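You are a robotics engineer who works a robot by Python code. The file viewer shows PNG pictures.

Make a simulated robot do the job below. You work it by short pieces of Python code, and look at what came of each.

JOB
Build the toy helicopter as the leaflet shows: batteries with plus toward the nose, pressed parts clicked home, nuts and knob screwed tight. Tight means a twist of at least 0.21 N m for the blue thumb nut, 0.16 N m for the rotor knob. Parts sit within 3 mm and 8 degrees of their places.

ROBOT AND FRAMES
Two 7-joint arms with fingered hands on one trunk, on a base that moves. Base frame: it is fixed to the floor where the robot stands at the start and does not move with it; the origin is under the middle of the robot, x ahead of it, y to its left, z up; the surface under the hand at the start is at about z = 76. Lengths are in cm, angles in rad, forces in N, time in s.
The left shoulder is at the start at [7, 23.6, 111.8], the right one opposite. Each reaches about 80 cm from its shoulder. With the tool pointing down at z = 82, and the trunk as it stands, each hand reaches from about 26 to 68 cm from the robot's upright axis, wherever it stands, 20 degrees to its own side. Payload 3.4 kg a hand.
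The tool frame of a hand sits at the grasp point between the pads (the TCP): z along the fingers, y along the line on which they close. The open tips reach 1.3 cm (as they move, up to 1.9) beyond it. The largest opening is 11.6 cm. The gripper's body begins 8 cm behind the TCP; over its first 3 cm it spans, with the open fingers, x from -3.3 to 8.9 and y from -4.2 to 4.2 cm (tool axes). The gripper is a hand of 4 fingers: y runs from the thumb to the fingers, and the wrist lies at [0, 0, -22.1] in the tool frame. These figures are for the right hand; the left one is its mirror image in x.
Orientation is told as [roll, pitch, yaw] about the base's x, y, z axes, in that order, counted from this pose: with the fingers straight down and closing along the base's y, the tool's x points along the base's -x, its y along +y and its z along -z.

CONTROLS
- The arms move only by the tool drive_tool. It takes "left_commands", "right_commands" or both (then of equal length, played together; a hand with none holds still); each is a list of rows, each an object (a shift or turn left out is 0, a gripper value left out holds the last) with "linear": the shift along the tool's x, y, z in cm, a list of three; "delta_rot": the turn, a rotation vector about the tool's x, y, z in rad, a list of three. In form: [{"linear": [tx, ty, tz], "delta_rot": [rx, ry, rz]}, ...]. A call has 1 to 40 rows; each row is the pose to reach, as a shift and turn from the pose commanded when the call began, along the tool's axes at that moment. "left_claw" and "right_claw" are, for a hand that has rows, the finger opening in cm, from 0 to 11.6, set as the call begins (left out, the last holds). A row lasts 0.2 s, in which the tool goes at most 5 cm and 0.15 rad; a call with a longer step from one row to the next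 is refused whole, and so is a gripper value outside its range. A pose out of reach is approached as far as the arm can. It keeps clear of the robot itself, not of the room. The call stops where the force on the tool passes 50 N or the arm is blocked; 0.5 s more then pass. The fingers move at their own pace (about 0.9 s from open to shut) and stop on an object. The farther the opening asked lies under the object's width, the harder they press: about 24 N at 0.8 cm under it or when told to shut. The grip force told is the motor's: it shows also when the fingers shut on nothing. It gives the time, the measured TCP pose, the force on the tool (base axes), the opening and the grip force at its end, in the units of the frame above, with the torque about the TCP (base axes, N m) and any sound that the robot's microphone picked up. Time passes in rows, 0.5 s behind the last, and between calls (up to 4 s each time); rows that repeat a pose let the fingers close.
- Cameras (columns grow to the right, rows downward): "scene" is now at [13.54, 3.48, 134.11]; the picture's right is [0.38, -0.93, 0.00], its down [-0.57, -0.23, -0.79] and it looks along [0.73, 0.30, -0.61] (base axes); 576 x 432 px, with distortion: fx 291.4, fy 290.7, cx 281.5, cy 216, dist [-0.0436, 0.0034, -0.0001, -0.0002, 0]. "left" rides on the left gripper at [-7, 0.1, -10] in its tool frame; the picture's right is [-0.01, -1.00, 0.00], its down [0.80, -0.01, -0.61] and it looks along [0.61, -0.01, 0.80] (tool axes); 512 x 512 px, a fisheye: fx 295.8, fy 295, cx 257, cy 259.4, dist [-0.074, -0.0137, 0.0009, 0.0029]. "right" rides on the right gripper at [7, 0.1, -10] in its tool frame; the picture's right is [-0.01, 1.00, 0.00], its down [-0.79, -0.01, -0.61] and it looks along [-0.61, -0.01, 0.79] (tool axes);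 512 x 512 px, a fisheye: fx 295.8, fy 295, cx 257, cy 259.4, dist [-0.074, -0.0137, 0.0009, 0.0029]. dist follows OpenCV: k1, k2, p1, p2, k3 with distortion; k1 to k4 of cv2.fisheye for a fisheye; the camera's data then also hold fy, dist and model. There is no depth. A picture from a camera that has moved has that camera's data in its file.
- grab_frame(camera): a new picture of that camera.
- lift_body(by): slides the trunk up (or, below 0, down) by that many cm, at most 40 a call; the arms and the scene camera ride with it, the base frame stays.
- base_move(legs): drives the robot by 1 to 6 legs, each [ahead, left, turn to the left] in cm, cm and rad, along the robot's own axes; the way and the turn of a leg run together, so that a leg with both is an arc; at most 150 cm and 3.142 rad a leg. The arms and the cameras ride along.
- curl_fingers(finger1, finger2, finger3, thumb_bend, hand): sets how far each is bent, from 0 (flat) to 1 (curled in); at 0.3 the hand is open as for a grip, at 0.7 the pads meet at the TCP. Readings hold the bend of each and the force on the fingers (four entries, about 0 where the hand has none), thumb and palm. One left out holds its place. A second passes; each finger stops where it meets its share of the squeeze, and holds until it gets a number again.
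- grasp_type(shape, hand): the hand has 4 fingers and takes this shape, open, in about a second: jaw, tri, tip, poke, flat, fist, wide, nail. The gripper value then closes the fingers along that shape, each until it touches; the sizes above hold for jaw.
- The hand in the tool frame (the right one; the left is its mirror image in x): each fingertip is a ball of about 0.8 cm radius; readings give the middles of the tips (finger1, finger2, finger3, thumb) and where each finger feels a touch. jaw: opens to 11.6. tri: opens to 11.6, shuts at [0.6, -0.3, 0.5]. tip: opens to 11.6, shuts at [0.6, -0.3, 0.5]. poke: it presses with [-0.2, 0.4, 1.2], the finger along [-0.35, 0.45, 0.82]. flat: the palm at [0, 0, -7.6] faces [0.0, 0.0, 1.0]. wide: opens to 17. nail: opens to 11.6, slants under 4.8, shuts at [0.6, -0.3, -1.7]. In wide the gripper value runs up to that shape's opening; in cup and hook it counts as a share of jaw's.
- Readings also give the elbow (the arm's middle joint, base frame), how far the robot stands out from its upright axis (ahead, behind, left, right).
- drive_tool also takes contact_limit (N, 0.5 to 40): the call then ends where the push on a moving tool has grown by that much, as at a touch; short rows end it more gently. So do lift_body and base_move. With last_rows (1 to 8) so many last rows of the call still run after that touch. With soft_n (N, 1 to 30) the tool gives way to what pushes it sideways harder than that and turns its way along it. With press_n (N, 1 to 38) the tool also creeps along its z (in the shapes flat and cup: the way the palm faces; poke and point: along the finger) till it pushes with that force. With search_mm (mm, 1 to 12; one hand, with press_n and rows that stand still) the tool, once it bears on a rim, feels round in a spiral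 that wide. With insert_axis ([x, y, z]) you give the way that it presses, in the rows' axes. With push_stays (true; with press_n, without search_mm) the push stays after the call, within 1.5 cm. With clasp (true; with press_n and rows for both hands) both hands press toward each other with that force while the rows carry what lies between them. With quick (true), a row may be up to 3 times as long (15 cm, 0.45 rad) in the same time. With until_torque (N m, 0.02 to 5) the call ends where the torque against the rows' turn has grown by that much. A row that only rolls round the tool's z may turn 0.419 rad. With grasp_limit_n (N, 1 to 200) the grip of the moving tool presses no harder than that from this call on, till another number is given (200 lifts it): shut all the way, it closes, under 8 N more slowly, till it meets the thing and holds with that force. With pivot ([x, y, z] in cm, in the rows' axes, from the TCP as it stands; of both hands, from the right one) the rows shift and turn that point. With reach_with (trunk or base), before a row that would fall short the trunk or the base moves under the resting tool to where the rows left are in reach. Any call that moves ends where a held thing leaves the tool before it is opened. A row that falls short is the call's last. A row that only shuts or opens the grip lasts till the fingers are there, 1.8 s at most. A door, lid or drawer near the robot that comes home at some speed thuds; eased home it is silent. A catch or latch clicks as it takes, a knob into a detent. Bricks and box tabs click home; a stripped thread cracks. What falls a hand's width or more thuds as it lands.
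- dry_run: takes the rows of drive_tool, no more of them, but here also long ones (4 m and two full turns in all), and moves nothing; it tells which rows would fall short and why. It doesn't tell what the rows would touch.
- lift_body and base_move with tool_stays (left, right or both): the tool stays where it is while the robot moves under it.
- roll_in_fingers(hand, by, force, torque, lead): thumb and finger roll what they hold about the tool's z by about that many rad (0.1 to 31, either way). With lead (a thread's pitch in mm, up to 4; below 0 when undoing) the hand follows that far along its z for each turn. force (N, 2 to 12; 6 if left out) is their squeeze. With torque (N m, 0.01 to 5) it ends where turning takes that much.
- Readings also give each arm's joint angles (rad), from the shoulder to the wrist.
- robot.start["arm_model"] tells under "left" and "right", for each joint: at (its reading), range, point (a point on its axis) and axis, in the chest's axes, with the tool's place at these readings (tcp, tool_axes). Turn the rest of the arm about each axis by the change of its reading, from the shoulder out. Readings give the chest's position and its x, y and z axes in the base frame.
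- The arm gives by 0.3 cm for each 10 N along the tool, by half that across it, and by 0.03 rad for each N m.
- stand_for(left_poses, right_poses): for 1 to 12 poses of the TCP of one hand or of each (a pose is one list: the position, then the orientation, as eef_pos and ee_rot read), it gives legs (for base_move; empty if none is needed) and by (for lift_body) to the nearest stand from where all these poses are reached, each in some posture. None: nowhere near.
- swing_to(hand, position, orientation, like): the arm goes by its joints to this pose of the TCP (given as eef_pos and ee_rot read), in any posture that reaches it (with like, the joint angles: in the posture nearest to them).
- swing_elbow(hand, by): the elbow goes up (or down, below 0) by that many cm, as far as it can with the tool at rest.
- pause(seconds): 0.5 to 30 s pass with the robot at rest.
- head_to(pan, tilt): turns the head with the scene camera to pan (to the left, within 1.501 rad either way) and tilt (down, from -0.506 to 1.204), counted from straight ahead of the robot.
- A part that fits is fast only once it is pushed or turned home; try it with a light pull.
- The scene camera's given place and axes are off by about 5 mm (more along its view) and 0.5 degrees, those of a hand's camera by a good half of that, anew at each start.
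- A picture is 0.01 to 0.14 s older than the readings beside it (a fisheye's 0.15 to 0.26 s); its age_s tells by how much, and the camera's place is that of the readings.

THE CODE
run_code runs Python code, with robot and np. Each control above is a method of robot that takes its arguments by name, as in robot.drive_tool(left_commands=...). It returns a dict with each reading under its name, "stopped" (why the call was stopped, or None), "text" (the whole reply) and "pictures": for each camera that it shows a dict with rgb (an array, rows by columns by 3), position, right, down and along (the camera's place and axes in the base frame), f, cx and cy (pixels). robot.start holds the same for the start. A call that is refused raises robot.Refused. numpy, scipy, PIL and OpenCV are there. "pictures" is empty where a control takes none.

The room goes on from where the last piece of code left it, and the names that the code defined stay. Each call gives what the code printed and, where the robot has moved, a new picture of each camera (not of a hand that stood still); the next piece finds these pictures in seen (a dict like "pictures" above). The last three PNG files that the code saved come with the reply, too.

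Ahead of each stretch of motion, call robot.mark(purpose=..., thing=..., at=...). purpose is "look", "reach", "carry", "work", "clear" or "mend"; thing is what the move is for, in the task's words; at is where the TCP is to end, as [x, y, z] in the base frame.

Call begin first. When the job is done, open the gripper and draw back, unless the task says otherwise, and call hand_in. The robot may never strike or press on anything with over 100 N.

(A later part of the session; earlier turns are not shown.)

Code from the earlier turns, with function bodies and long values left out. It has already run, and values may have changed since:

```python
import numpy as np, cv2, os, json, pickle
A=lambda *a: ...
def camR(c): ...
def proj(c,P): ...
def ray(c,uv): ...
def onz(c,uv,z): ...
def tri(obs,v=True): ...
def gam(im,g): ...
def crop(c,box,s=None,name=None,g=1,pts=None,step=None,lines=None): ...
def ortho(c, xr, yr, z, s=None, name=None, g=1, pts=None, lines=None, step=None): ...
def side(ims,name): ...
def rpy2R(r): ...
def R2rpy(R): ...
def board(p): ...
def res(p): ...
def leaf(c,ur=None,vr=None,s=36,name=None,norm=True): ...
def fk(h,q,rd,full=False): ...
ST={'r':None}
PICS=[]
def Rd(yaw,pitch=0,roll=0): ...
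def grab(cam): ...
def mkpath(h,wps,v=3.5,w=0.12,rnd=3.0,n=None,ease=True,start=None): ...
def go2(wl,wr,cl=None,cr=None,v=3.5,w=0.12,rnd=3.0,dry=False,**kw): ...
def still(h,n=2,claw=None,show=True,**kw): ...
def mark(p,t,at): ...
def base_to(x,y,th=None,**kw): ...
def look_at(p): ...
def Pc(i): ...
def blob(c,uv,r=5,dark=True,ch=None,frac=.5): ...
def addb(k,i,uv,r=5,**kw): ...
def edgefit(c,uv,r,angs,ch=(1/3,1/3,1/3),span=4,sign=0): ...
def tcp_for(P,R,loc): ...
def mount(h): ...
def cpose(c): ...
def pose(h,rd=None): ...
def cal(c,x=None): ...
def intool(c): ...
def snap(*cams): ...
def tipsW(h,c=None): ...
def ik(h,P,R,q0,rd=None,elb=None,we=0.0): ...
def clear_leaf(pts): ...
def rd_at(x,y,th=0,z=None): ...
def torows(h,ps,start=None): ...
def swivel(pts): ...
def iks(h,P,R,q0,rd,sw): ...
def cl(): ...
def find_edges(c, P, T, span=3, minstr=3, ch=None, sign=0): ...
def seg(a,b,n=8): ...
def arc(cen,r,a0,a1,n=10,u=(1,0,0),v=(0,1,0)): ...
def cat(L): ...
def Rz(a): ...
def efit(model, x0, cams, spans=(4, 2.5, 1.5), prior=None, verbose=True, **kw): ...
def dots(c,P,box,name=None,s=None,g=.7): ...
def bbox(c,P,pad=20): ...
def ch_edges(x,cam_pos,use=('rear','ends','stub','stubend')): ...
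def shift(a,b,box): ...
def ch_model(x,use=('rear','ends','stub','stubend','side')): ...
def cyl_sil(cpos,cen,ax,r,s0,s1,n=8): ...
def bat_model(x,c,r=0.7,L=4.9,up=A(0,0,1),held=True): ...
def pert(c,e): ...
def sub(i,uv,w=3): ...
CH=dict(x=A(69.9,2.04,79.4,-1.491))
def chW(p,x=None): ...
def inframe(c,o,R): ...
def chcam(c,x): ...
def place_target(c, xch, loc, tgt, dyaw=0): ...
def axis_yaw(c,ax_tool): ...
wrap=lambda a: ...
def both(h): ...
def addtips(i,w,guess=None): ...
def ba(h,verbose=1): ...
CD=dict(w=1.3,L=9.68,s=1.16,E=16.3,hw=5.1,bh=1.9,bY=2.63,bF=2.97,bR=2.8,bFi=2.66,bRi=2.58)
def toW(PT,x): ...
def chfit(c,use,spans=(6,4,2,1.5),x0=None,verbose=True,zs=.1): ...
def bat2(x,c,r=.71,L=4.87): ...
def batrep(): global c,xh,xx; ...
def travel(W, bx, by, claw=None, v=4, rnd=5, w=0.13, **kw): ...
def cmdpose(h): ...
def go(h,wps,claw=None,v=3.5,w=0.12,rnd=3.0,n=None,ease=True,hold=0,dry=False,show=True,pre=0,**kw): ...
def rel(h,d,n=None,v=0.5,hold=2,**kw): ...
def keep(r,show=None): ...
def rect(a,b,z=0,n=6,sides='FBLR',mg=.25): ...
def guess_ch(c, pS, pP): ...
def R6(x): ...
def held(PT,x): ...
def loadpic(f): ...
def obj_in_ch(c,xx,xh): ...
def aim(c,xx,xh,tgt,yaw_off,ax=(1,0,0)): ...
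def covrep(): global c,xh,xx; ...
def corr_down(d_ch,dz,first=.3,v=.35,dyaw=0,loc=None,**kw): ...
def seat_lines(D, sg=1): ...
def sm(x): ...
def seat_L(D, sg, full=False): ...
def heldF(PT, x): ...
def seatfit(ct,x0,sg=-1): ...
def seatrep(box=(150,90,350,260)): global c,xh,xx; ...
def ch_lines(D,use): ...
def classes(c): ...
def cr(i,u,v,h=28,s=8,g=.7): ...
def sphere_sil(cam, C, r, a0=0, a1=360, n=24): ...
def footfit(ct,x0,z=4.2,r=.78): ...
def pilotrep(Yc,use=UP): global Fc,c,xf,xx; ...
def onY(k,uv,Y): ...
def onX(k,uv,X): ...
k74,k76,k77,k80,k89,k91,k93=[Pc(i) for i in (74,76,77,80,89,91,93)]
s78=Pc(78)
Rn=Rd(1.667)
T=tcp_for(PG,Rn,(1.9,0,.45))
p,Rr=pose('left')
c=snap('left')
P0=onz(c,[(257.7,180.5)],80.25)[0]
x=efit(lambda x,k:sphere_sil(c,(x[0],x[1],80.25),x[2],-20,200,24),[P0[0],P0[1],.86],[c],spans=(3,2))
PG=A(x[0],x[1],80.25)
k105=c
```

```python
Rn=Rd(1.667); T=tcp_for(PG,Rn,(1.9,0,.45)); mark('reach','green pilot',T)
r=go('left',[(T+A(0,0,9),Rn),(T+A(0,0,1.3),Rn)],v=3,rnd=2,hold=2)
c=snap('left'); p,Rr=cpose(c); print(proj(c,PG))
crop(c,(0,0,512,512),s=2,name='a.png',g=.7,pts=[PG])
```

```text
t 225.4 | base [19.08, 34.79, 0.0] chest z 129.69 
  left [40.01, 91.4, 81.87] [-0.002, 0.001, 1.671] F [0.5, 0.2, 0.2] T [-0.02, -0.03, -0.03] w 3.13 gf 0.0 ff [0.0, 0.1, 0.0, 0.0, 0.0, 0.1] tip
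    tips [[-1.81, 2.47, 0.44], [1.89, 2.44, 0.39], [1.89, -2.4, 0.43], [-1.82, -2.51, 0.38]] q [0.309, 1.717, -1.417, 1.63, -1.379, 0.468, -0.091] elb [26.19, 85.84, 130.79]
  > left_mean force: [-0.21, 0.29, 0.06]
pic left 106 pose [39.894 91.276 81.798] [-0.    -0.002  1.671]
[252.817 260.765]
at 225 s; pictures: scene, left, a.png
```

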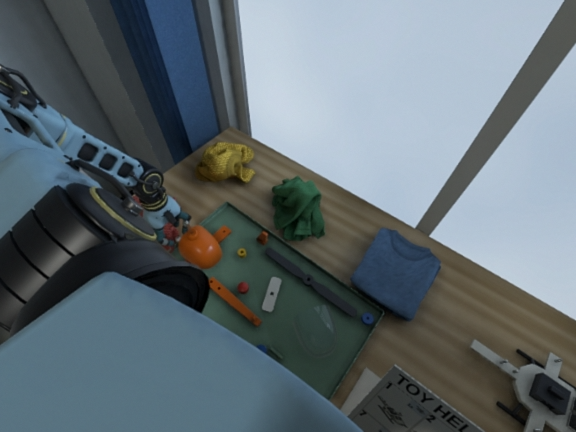

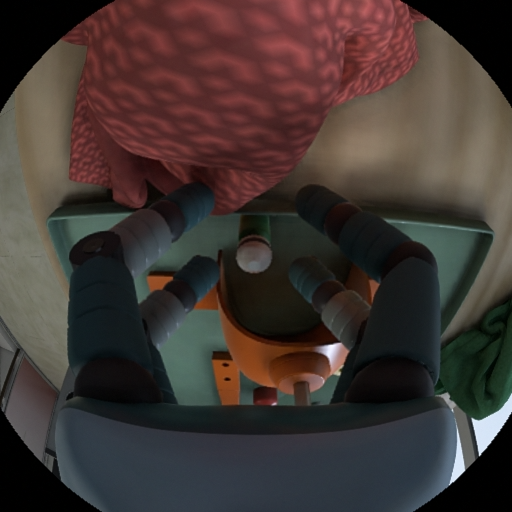

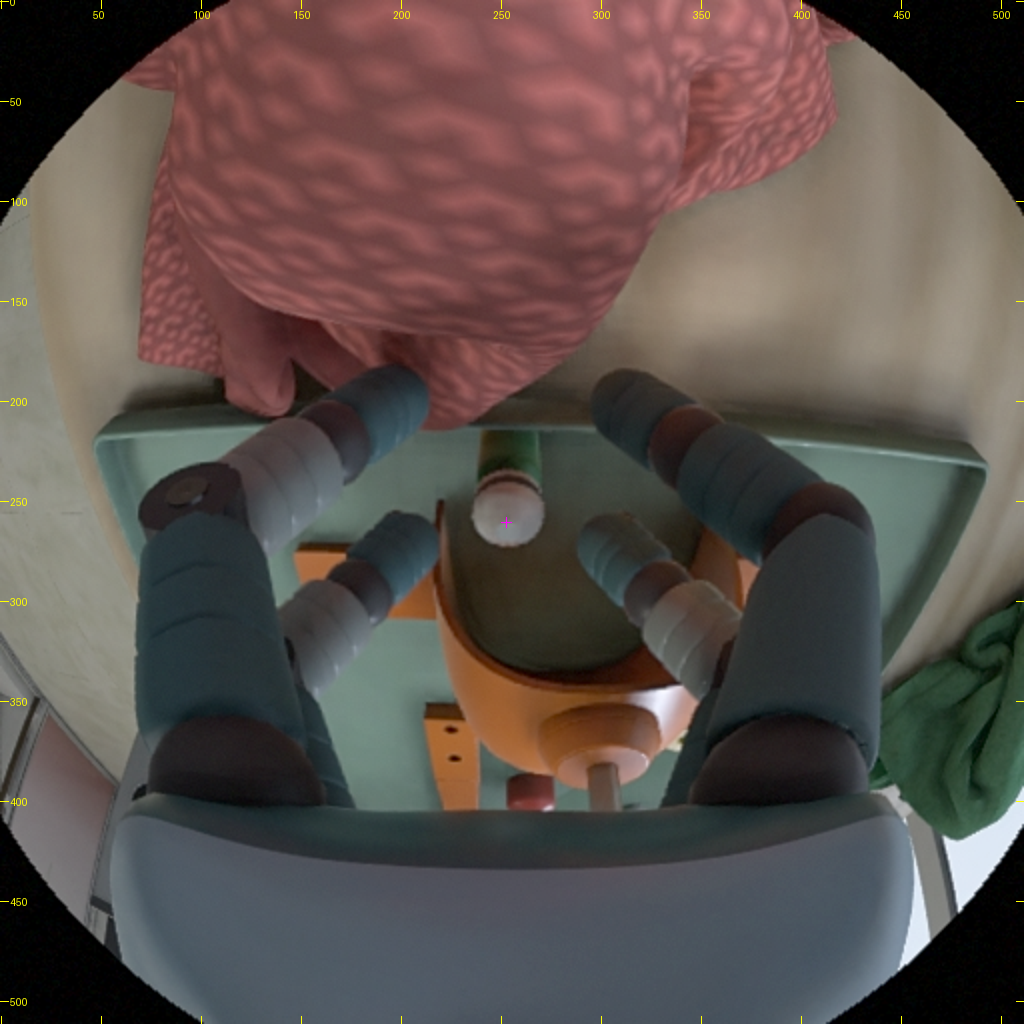

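```python
k106=c
P0=onz(c,[(253.5,255.5)],80.25)[0]
x=efit(lambda x,k:sphere_sil(c,x,.862,-20,200,24),P0,[c],spans=(3,2),prior=[1,1,.1])
print('in tool',Rr.T@(x-p)); print(tri([(c,proj(c,x)),(k105,proj(k105,PG))]))
d=Rr@(Rr.T@(x-p)-A(1.89,0.0,.38)); print(d)
r=rel('left',d,n=3,hold=2)
c=snap('left'); ct=intool(c)
xs=efit(lambda x,k:sphere_sil(ct,x,.862,-20,200,24),[1.89,0,.38],[ct],spans=(5,3,2),prior=[1,1,.1])
print('tips px',proj(ct,A(ST['r']['left_fingertips'])))
dots(ct,sphere_sil(ct,xs,.865)[0],(186,200,326,320),'a.png',g=.7)
```

```text
fit [40.03  89.686 80.338] sd [0.014 0.093 0.109] n 27 med 0.23
in tool [1.599 0.026 1.456]
tri [40.1   88.86  79.236] res [[-0.2, -0.0], [0.3, 0.0]]
[40.1   88.86  79.236]
[-0.055  0.29  -1.075]
t 226.6 | base [19.08, 34.79, 0.0] chest z 129.69 
  left [39.87, 91.57, 80.68] [-0.002, 0.001, 1.671] F [0.0, -0.5, 0.9] T [0.01, 0.02, 0.01] w 3.13 gf 0.1 ff [0.1, 0.0, 0.0, 0.1, 0.1, 0.0] tip
    tips [[-1.81, 2.47, 0.44], [1.89, 2.44, 0.39], [1.89, -2.4, 0.43], [-1.82, -2.51, 0.38]] q [0.304, 1.684, -1.424, 1.588, -1.361, 0.457, -0.115] elb [26.54, 85.95, 129.9]
  > left_mean force: [-0.11, 0.36, -0.15]
pic left 107 pose [39.827 91.605 80.791] [ 0.   -0.    1.67]
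fit [ 1.866 -0.039  0.394] sd [0.078 0.009 0.077] n 27 med 0.29
tips px [[193.133 203.069]
 [202.444 273.641]
 [304.954 273.538]
 [316.96  204.079]]
at 227 s; pictures: scene, left, a.png
```

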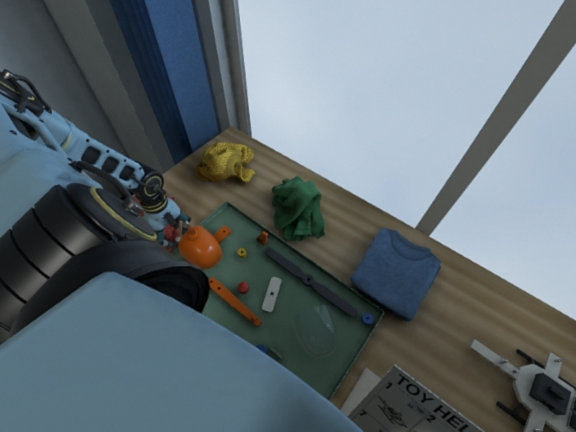

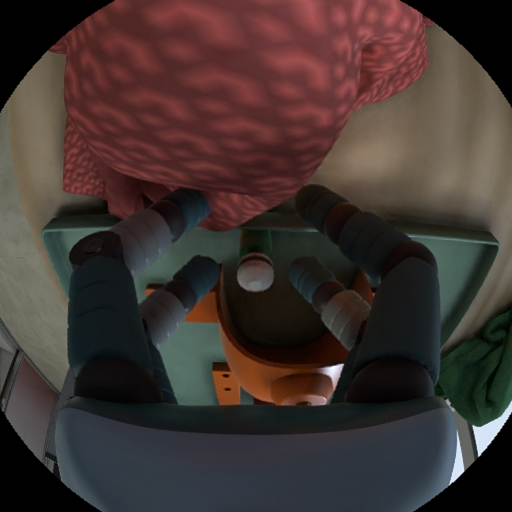

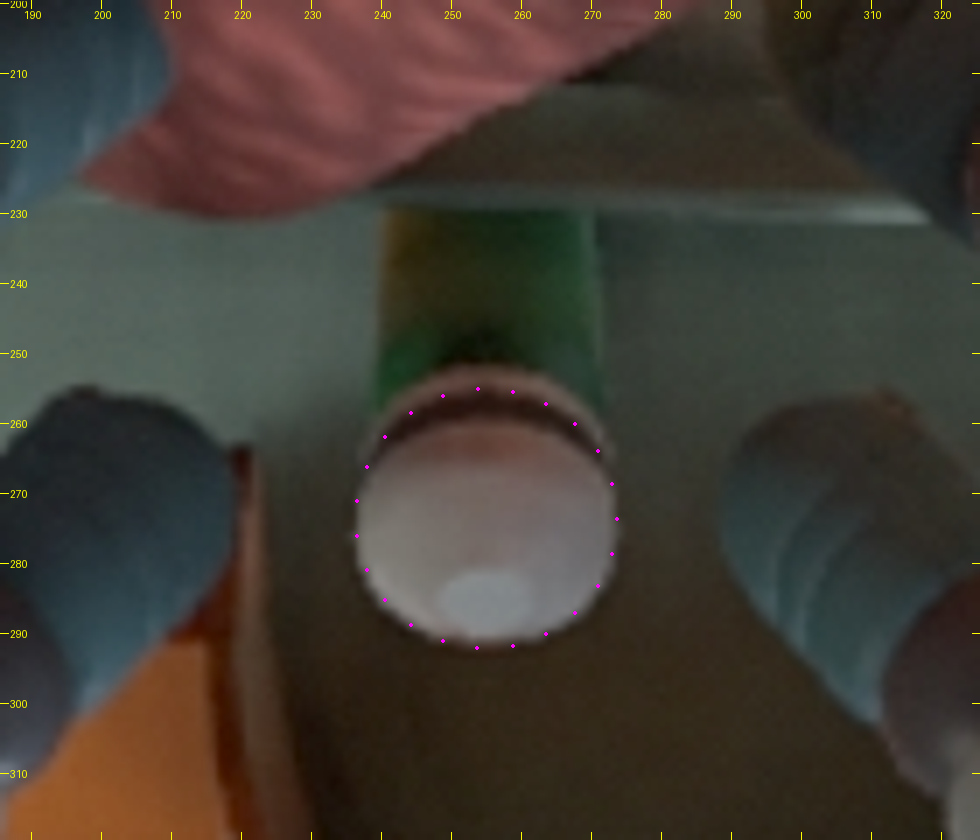

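```python
r=keep(robot.curl_fingers(finger2=0.8,finger3=0.8,hand='left'),'left')
c=snap('left'); ct=intool(c)
crop(c,(186,200,326,320),name='a.png',g=.7)
```

```text
t 227.5 | base [19.08, 34.79, 0.0] chest z 129.69 
  left [39.89, 91.54, 80.66] [-0.002, 0.001, 1.671] F [0.1, -0.8, 0.1] T [-0.01, 0.0, -0.01] w 3.24 gf 3.8 ff [0.2, 4.0, 3.9, 0.1, 0.1, 0.0] fingers
    tips [[-1.81, 2.47, 0.44], [1.9, 1.38, 0.29], [1.86, -1.39, 0.24], [-1.82, -2.51, 0.38]] q [0.304, 1.682, -1.424, 1.588, -1.365, 0.457, -0.113] elb [26.54, 85.95, 129.9]
  > left_mean force: [-0.11, 0.0, -0.21]
  > left_touch: [-, [1.87, 0.81, 0.32], [1.94, -0.73, 0.37], -]
pic left 108 pose [39.848 91.57  80.778] [-0.    -0.001  1.669]
at 228 s; pictures: scene, a.png
```

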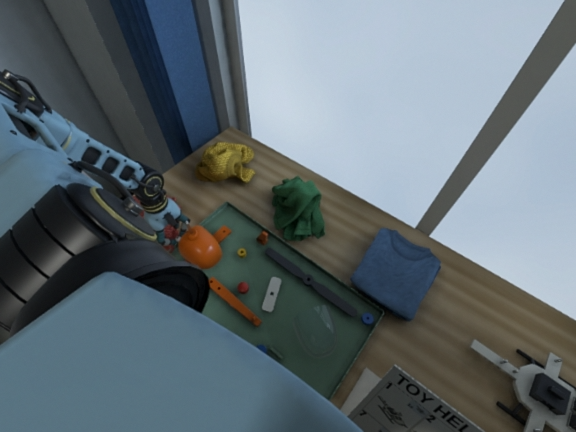

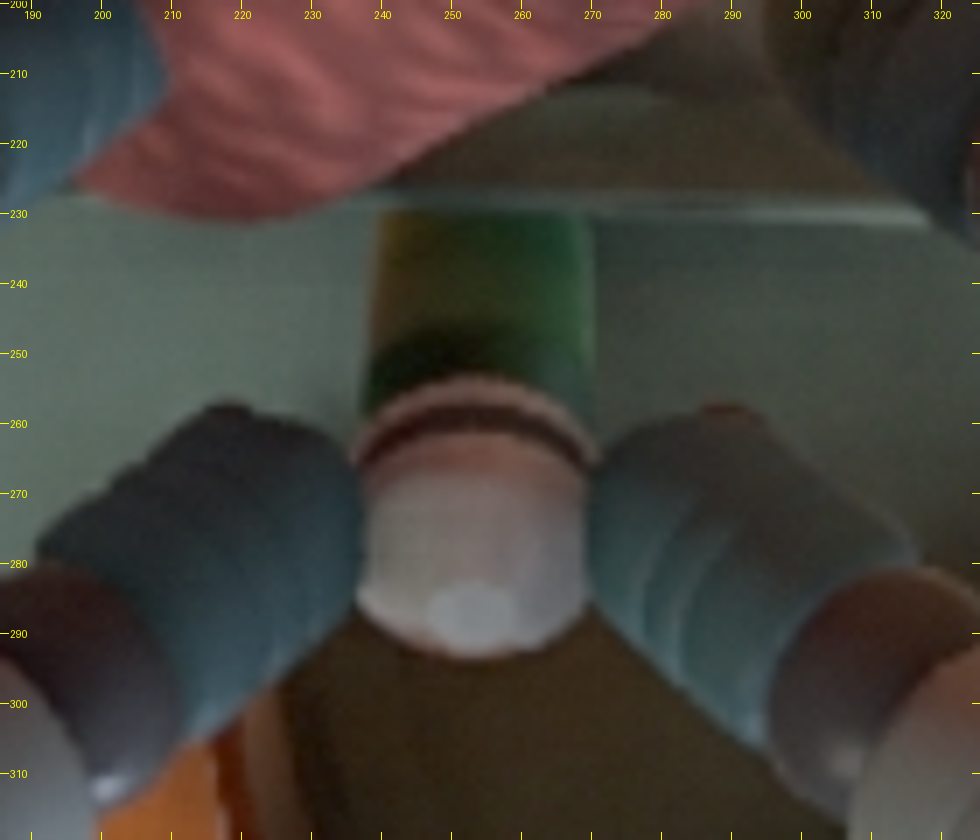

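```python
Rn=Rd(0.05); loc=A(1.95,0,4.42); tgt=chW((6.68,1.85,.5))-Rn@loc; print(tgt)
mark('carry','green pilot',tgt)
p,Rr=pose('left')
r=go('left',[(p+A(0,0.1,6),Rr),(p+A(0,0.1,15.3),Rr)],v=3,rnd=1,hold=1)
c=snap('left'); ct=intool(c); crop(c,(186,190,326,320),name='a.png',g=.7)
k109=c
crop(c,(0,0,512,512),s=2,name='b.png',g=.7)
```

```text
[75.224 -4.305 84.455]
t 229.6 | base [19.08, 34.79, 0.0] chest z 129.58 
  left [39.91, 91.65, 96.18] [-0.002, 0.001, 1.671] F [-0.4, 0.1, 0.0] T [0.0, 0.04, 0.01] w 3.24 gf 4.3 ff [0.0, 4.1, 4.0, 0.0, 0.1, 0.0] fingers
    tips [[-1.81, 2.47, 0.44], [1.9, 1.38, 0.29], [1.86, -1.39, 0.24], [-1.82, -2.51, 0.38]] q [0.443, 2.147, -1.34, 1.93, -1.194, 0.686, -0.222] elb [21.88, 82.69, 140.88]
  > left_touch: [-, [1.87, 0.79, 0.39], [2.02, -0.79, 0.33], -]
pic left 109 pose [39.995 91.726 96.095] [-0.002 -0.001  1.67 ]
at 230 s; pictures: scene, left, a.png, b.png
```

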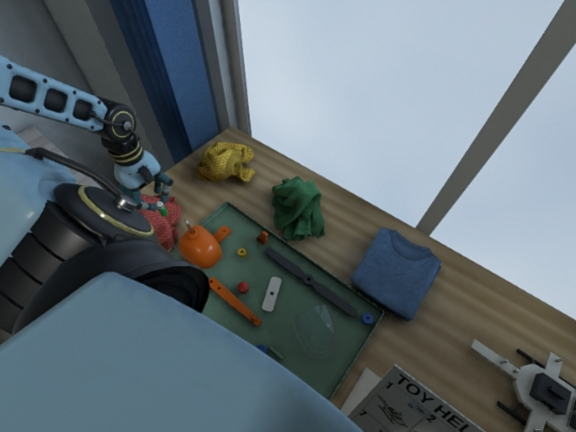

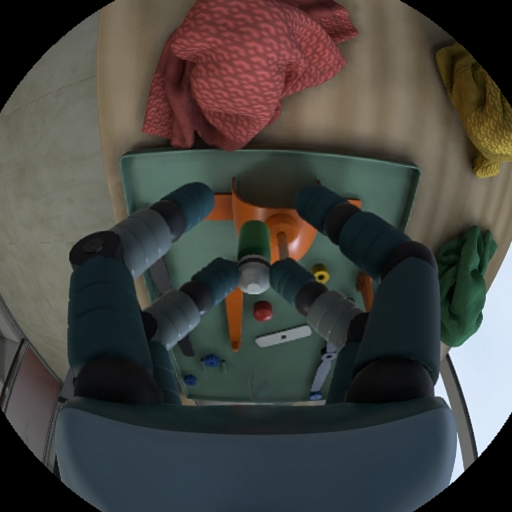

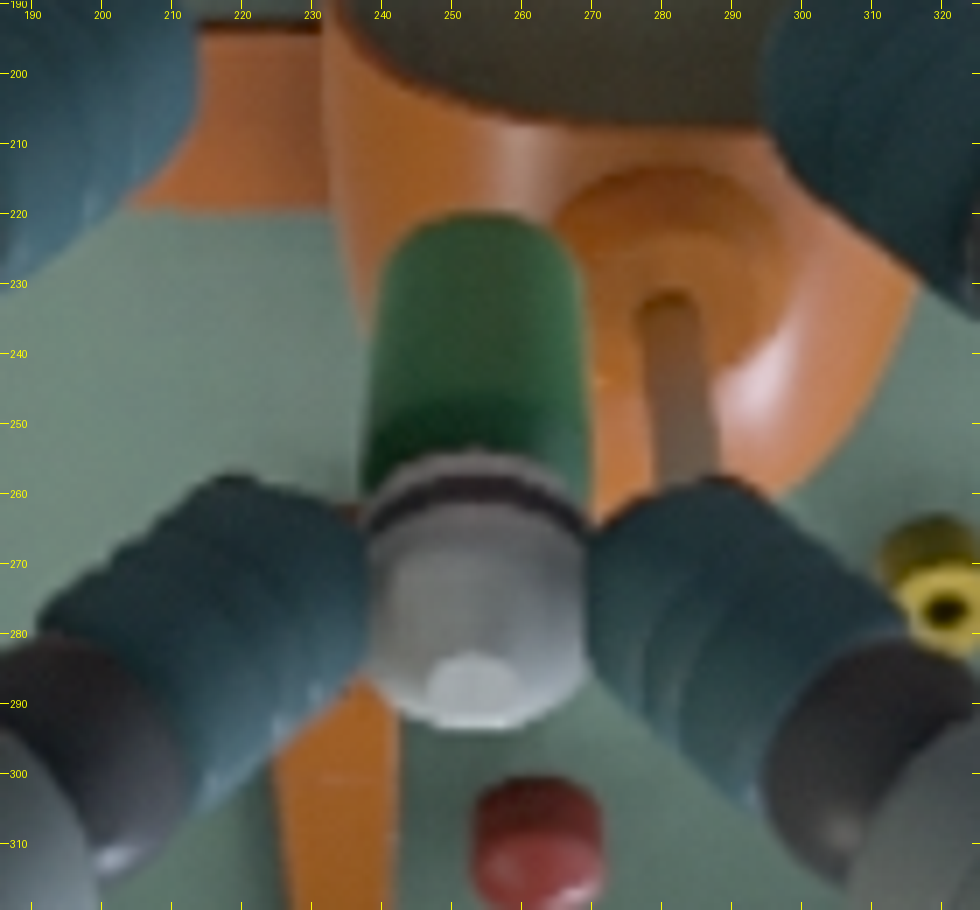

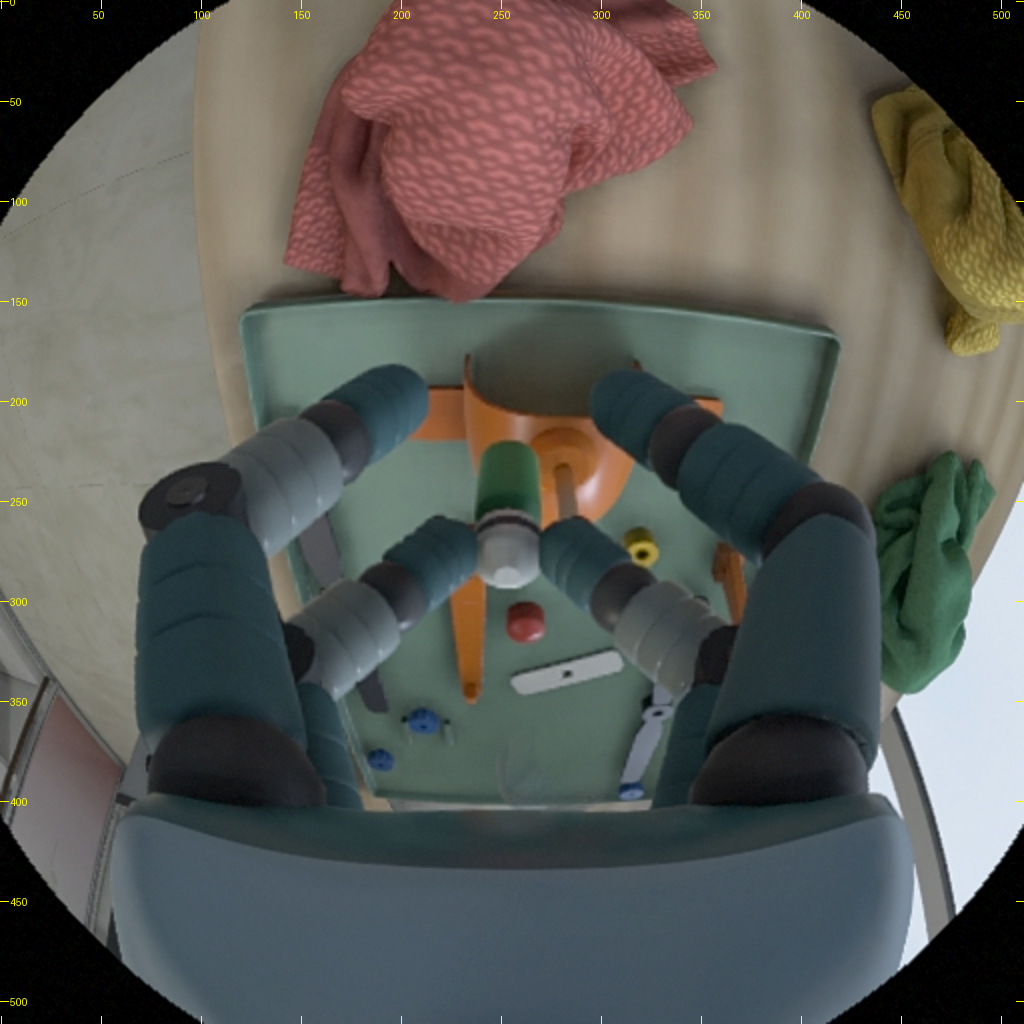

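```python
ZF=4.42
xf=efit(lambda x,k:arc((x[0],x[1],ZF),.78,110,250,14),[2.0,0],[ct],spans=(4,2.5,1.5))
loc=A(*xf,ZF); CH['x']=A(71.07,2.25,79.55,-1.526); tgt=chW((6.68,1.85,.5))-Rn@loc; print(tgt)
r=base_to(23,-0.7,0); print(cl())
W=[(A(62,40,96),Rd(1.1)),(A(72,14,94),Rd(.35)),(tgt+A(0,0,7),Rn),(tgt+A(0,0,2.4),Rn)]
r=go('left',W,v=4,rnd=3,dry=True)
if 'every row' in r['text']:
    r=go('left',W,v=4,rnd=3,hold=2); print(cl())
    c=snap('left'); crop(c,(0,0,512,512),s=2,name='a.png',g=.6)
```

```text
fit [2.069 0.022] sd [0.014 0.019] n 14 med 0.2
[75.284 -4.259 84.47 ]
t 232.4 | base [23.18, -0.53, -0.005] chest z 129.47 
  left [44.03, 56.27, 96.16] [0.0, -0.002, 1.669] F [0.1, -0.2, 0.3] T [-0.01, -0.02, -0.01] w 3.24 gf 4.1 ff [0.0, 4.1, 4.0, 0.0, 0.1, 0.1] fingers
  right [74.0, -26.09, 113.88] [0.0, 0.0, -0.003] F [-0.5, 0.1, -0.1] T [0.04, -0.02, -0.01] w 11.61 gf 0.1 ff [0.0, 0.0, 0.1, 0.1, 0.0, 0.0] jaw
  > left_touch: [-, [1.85, 0.82, 0.32], [1.96, -0.86, 0.34], -]
28.5
dry 21 every row is in reach
t 238.1 | base [23.18, -0.53, -0.005] chest z 129.54 
  left [75.28, -4.3, 86.93] [-0.004, 0.0, 0.053] F [0.1, 0.7, -0.9] T [-0.02, 0.0, -0.01] w 3.24 gf 4.2 ff [0.0, 4.0, 3.9, 0.1, 0.0, 0.0] fingers
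    tips [[-1.81, 2.47, 0.44], [1.9, 1.38, 0.29], [1.86, -1.39, 0.24], [-1.82, -2.51, 0.38]] q [1.009, -0.147, -1.243, 0.717, -2.234, 1.395, -0.691] elb [53.12, 16.57, 116.0]
  > left_mean force: [-0.16, -0.24, -0.34]
  > left_touch: [-, [1.93, 0.86, 0.28], [1.99, -0.82, 0.34], -]
14.5
pic left 111 pose [75.369 -4.26  86.852] [-0.002 -0.     0.05 ]
at 238 s; pictures: scene, right, left, a.png
```

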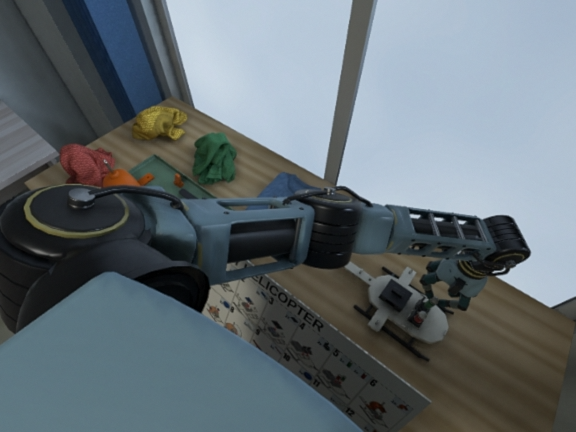

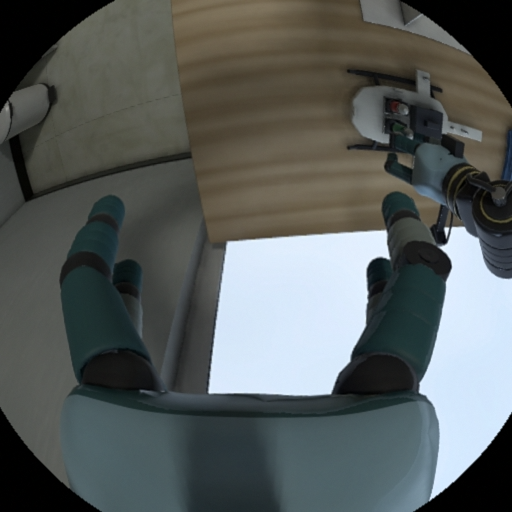

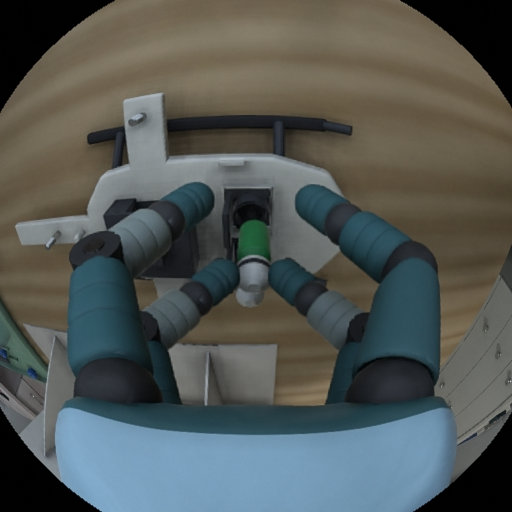

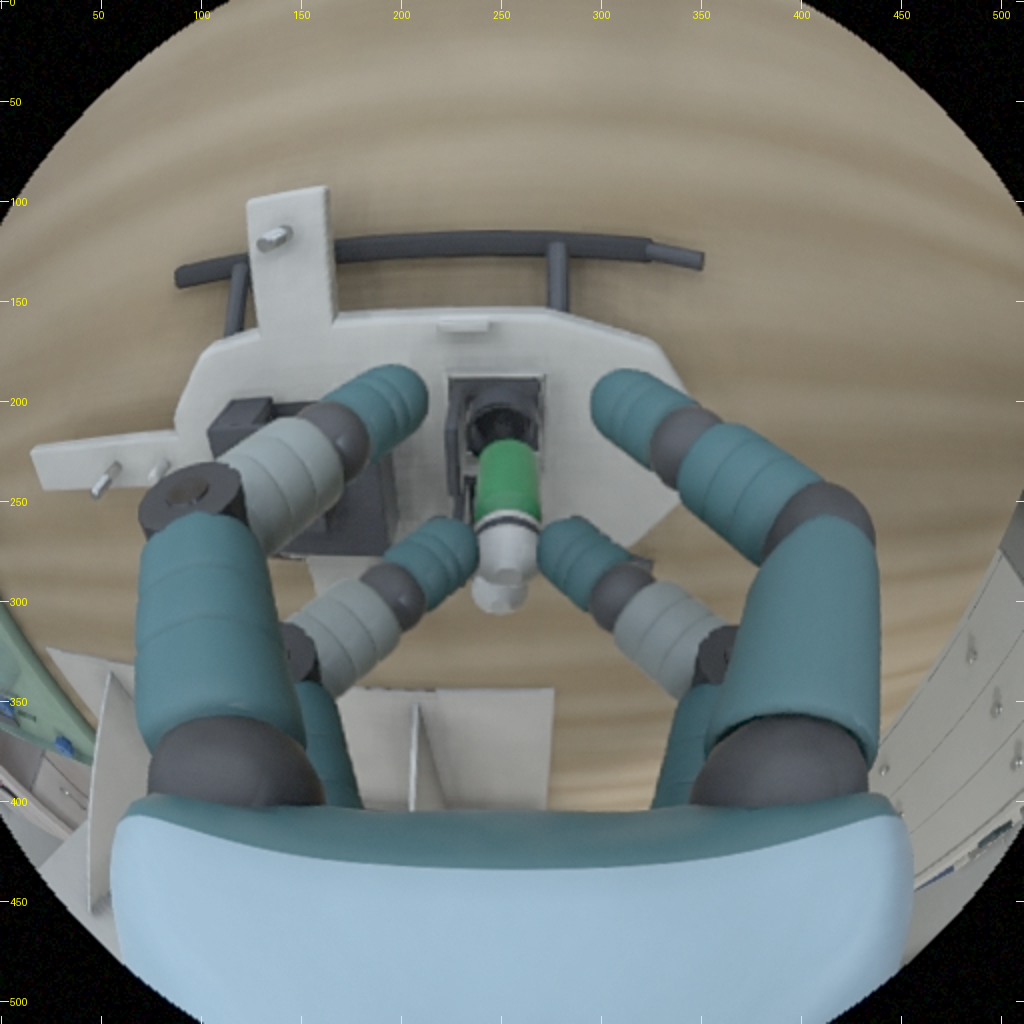

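```python
def footfit(ct,x0,z=4.2,r=.78,ch=(-.5,1,-.5)):
    return efit(lambda x,k:arc((x[0],x[1],z),r,105,255,14),x0,[ct],spans=(4,2.5,1.5),ch=ch)
UQ=('rearP','endsP','stubS','stubend','sideP')
xx=CH['x'].copy()
pilotrep(1.85,UQ)
dots(c,toW(ch_lines(CD,UQ),xx)[0],(0,80,300,300),'a.png',g=.7)
```

```text
pic left 111 pose [75.369 -4.26  86.852] [-0.002 -0.     0.05 ]
fit [71.498  2.551 79.533 -1.523] sd [0.014 0.026 0.038 0.002] n 36 med 0.15
fit [2.057 0.049] sd [0.016 0.02 ] n 14 med 0.29
foot in chassis [6.95  1.485 2.899] cl 14.5
at 238 s; pictures: b.png, a.png
```

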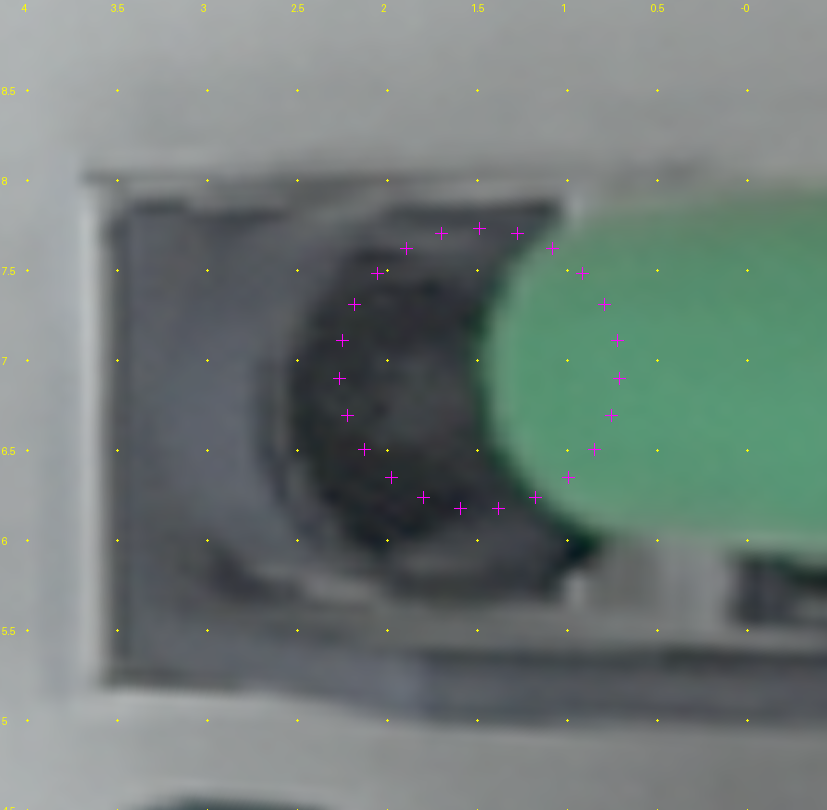

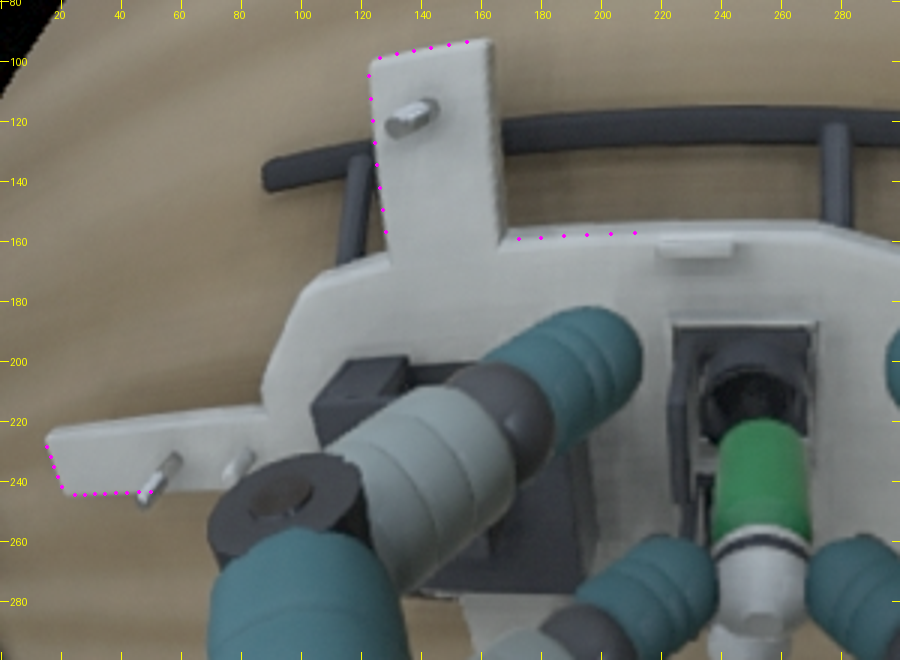

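```python
r=corr_down((-0.15,0.3),0.8,first=.3,v=.4,contact_limit=2.5)
pilotrep(1.85,UQ)
```

```text
t 239.2 | base [23.17, -0.53, -0.005] chest z 129.54 
  left [75.63, -4.01, 86.11] [-0.002, 0.0, 0.053] F [-0.3, 0.3, 0.1] T [0.01, 0.0, 0.0] w 3.24 gf 3.5 ff [0.0, 3.9, 3.9, 0.0, 0.0, 0.1] fingers
    tips [[-1.81, 2.47, 0.44], [1.9, 1.38, 0.29], [1.86, -1.39, 0.24], [-1.82, -2.51, 0.38]] q [1.012, -0.175, -1.243, 0.644, -2.231, 1.363, -0.724] elb [53.23, 15.66, 116.6]
  > left_touch: [-, [1.94, 0.78, 0.29], [2.0, -0.78, 0.3], -]
pic left 112 pose [75.85  -3.977 86.098] [-0.002  0.001  0.052]
fit [71.644  2.54  79.454 -1.52 ] sd [0.015 0.026 0.038 0.002] n 36 med 0.14
fit [2.05  0.047] sd [0.013 0.015] n 14 med 0.15
foot in chassis [6.686 1.815 2.226] cl 14.5
at 239 s; pictures: scene, left, b.png
```

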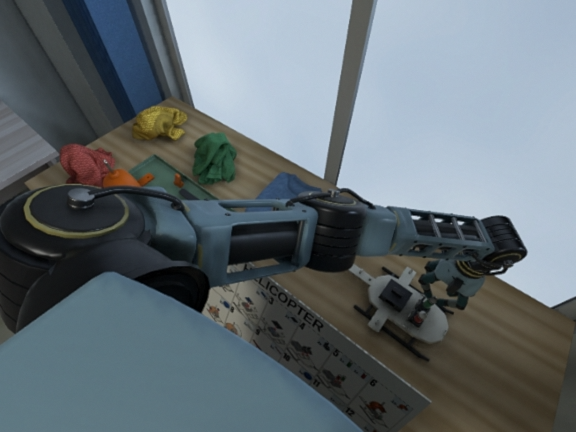

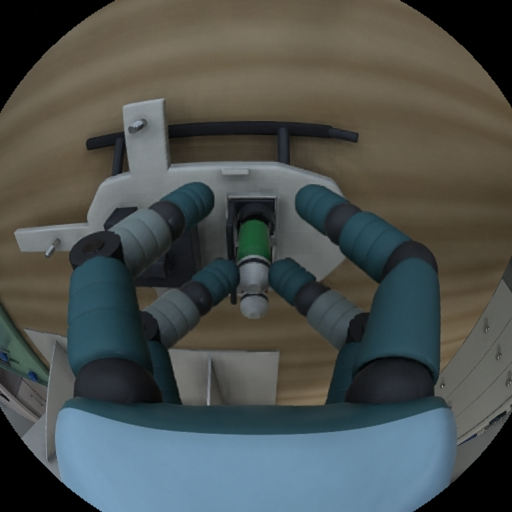

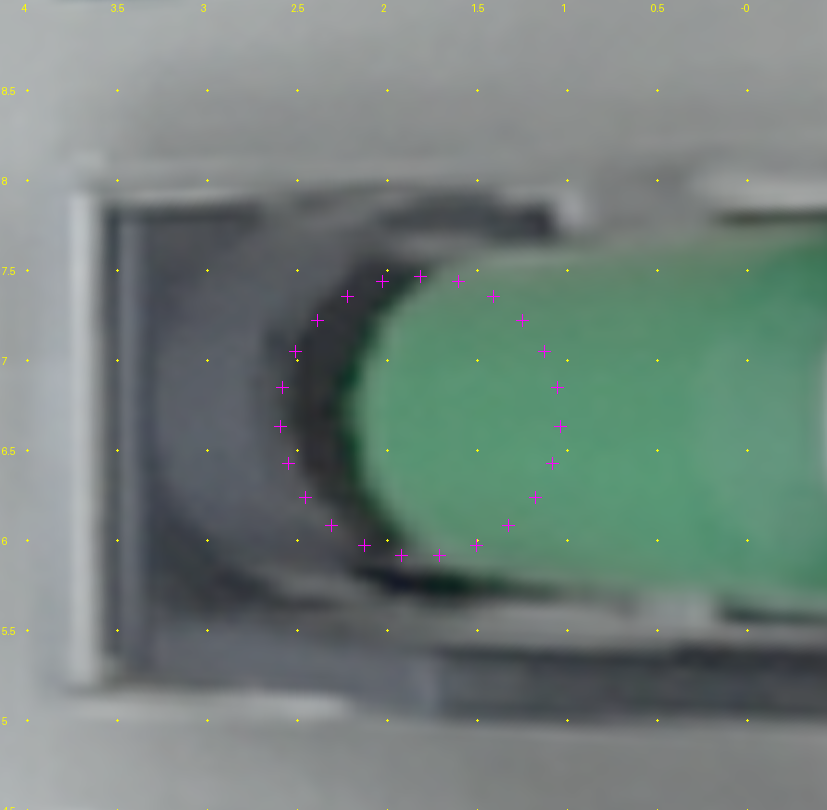

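```python
r=corr_down((0.04,0.0),2.0,first=.2,v=.35,contact_limit=2.5)
c=snap('left'); xx=chfit(c,UQ,x0=xx); p,Rr=cpose(c); print('TCP over plate',p[2]-xx[2])
crop(c,(195,185,315,345),name='a.png',g=.6)
```

```text
t 241.3 | base [23.17, -0.53, -0.005] chest z 129.54 | STOP: stopped in row 7 (left hand): the force on the tool changed by as much as was asked; the commanded pose now li
  left [75.59, -4.12, 84.29] [-0.004, 0.002, 0.053] F [-1.0, -0.7, 0.6] T [-0.02, 0.04, -0.01] w 3.24 gf 4.6 ff [0.1, 4.8, 4.7, 0.0, 0.0, 0.1] fingers
    tips [[-1.81, 2.47, 0.44], [1.91, 1.39, 0.24], [1.86, -1.39, 0.24], [-1.82, -2.51, 0.38]] q [1.011, -0.241, -1.248, 0.497, -2.225, 1.295, -0.78] elb [52.78, 13.69, 116.46]
  > left_touch: [-, [1.9, 0.81, 0.39], [2.04, -0.75, 0.3], -]
pic left 113 pose [75.886 -4.27  84.406] [-0.004  0.     0.053]
fit [71.646  2.327 79.516 -1.518] sd [0.014 0.024 0.032 0.002] n 36 med 0.09
TCP over plate 4.8898478839177955
at 241 s; pictures: scene, left, a.png
```

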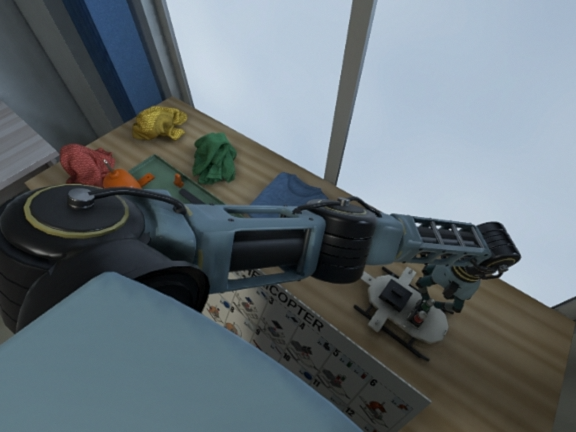

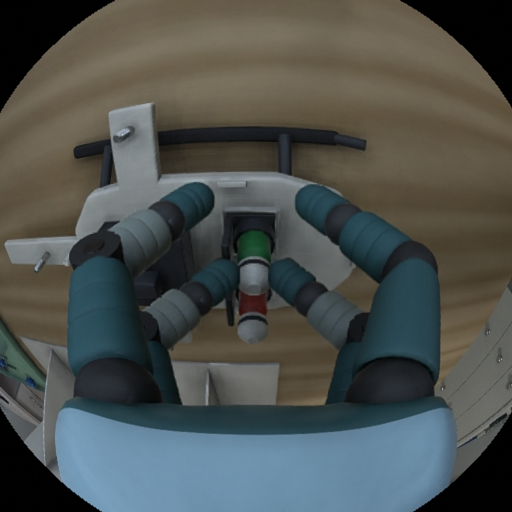

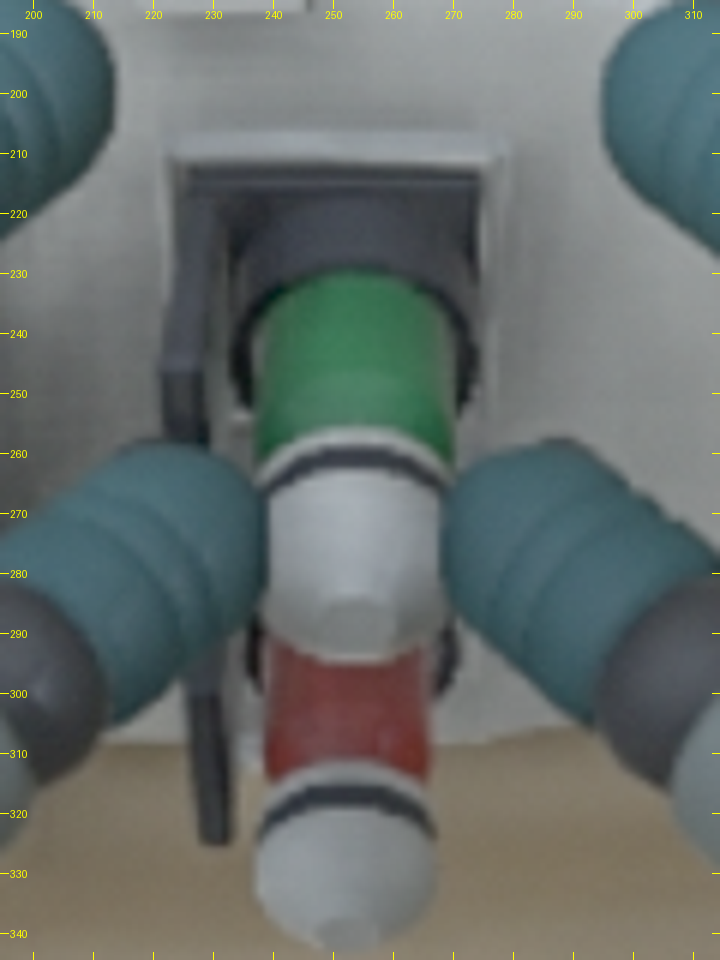

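```python
k=chcam(c,xx); print('band z green',onY(k,(253,260.5),1.82+.84),'red',onY(k,(252.5,316.5),-1.82+.84))
k107=Pc(107)
side([crop(k106,(215,300,365,410),s=6,g=.7)],'a.png')
side([crop(k107,(215,320,365,410),s=6,g=.7)],'b.png')
```

```text
band z green [6.763 2.66  4.327] red [ 6.733 -0.98   4.548]
at 241 s; pictures: a.png, b.png
```

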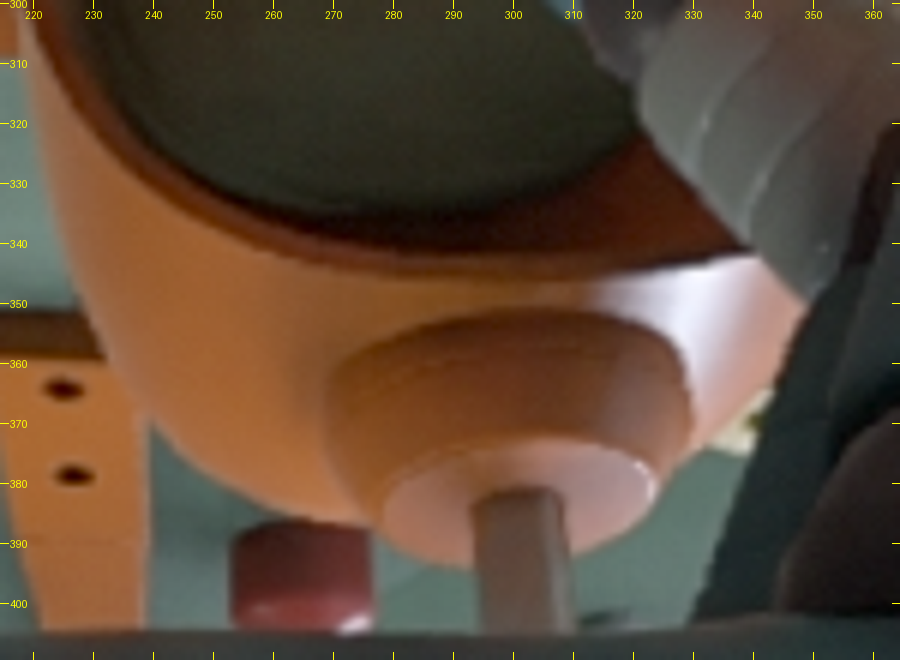

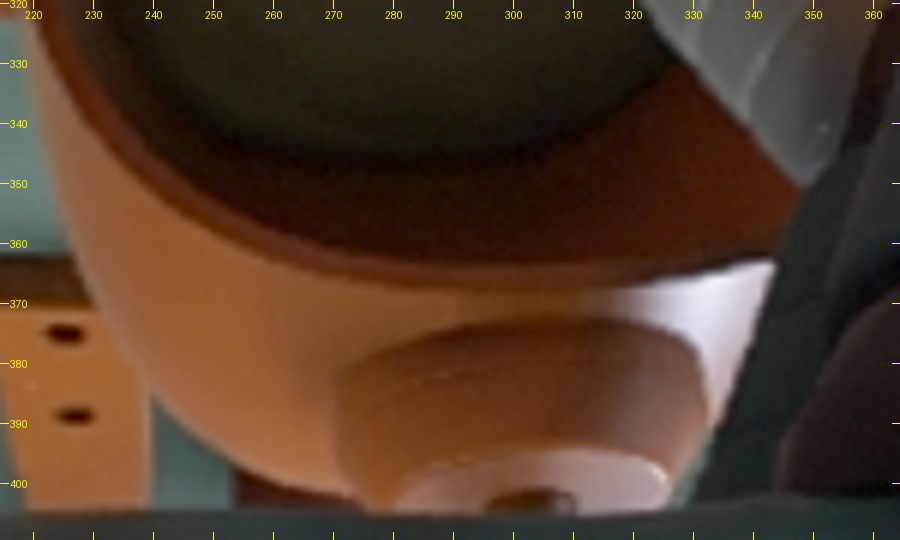

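```python
print('mast foot',tri([(k106,(301,383)),(k105,(286.3,255.2)),(k109,(281,233.5))]))
B=tri([(k106,(301,383)),(k105,(286.3,255.2)),(k109,(281,233.5))],False)
print('top ring',onz(k106,[(278.5,385),(323.5,380.5),(303,372.3),(292,393.7)],B[2])-B)
def onplane(k,uv,P,n):
    a=onz(k,[uv],0)[0]; o=k['position']; t=((A(P)-o)@A(n))/((a-o)@A(n)); return o+t*(a-o)
nose=A(np.cos(1.667),np.sin(1.667),0); port=A(-nose[1],nose[0],0)
for uv in [(303,351),(303,356),(303,372.3)]:
    print(uv,[ (round(rr,2),round(onplane(k106,uv,B+nose*rr,nose)[2],2)) for rr in (1.15,1.3,1.5,1.6,1.7)])
print('sides',[ (onplane(k106,uv,B,nose)-B)@A([port,A(0,0,1)]).T for uv in [(268.7,370),(330,369)]])
F0=A(38.0,86.65,76.3)
for uv in [(219.7,250),(218,285),(222,312),(235,328),(260,341),(290,345.5),(320,344.5),(338,342)]:
    P=onplane(k106,uv,F0,nose); print(uv,round((P-B)@nose,2),round((P-B)@port,2),round(P[2]-76.3,2))
```

```text
tri [42.874 85.258 84.865] res [[-0.5, 0.1], [1.5, -1.2], [-0.7, 1.1]]
mast foot [42.874 85.258 84.865]
top ring [[-1.096 -0.232  0.   ]
 [ 1.163  0.256  0.   ]
 [-0.146  1.151  0.   ]
 [-0.168 -1.298  0.   ]]
(303, 351) [(1.15, np.float64(83.58)), (1.3, np.float64(83.68)), (1.5, np.float64(83.82)), (1.6, np.float64(83.89)), (1.7, np.float64(83.95))]
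(303, 356) [(1.15, np.float64(83.89)), (1.3, np.float64(83.99)), (1.5, np.float64(84.12)), (1.6, np.float64(84.18)), (1.7, np.float64(84.25))]
(303, 372.3) [(1.15, np.float64(84.86)), (1.3, np.float64(84.94)), (1.5, np.float64(85.06)), (1.6, np.float64(85.12)), (1.7, np.float64(85.17))]
sides [array([ 1.594, -0.87 ]), array([-1.671, -0.772])]
(219.7, 250) 1.85 4.68 -0.28
(218, 285) 1.85 4.45 3.15
(222, 312) 1.85 4.05 5.24
(235, 328) 1.85 3.31 6.31
(260, 341) 1.85 2.08 7.12
(290, 345.5) 1.85 0.65 7.41
(320, 344.5) 1.85 -0.82 7.41
(338, 342) 1.85 -1.76 7.32
at 241 s; pictures: none, as the robot has not moved
```

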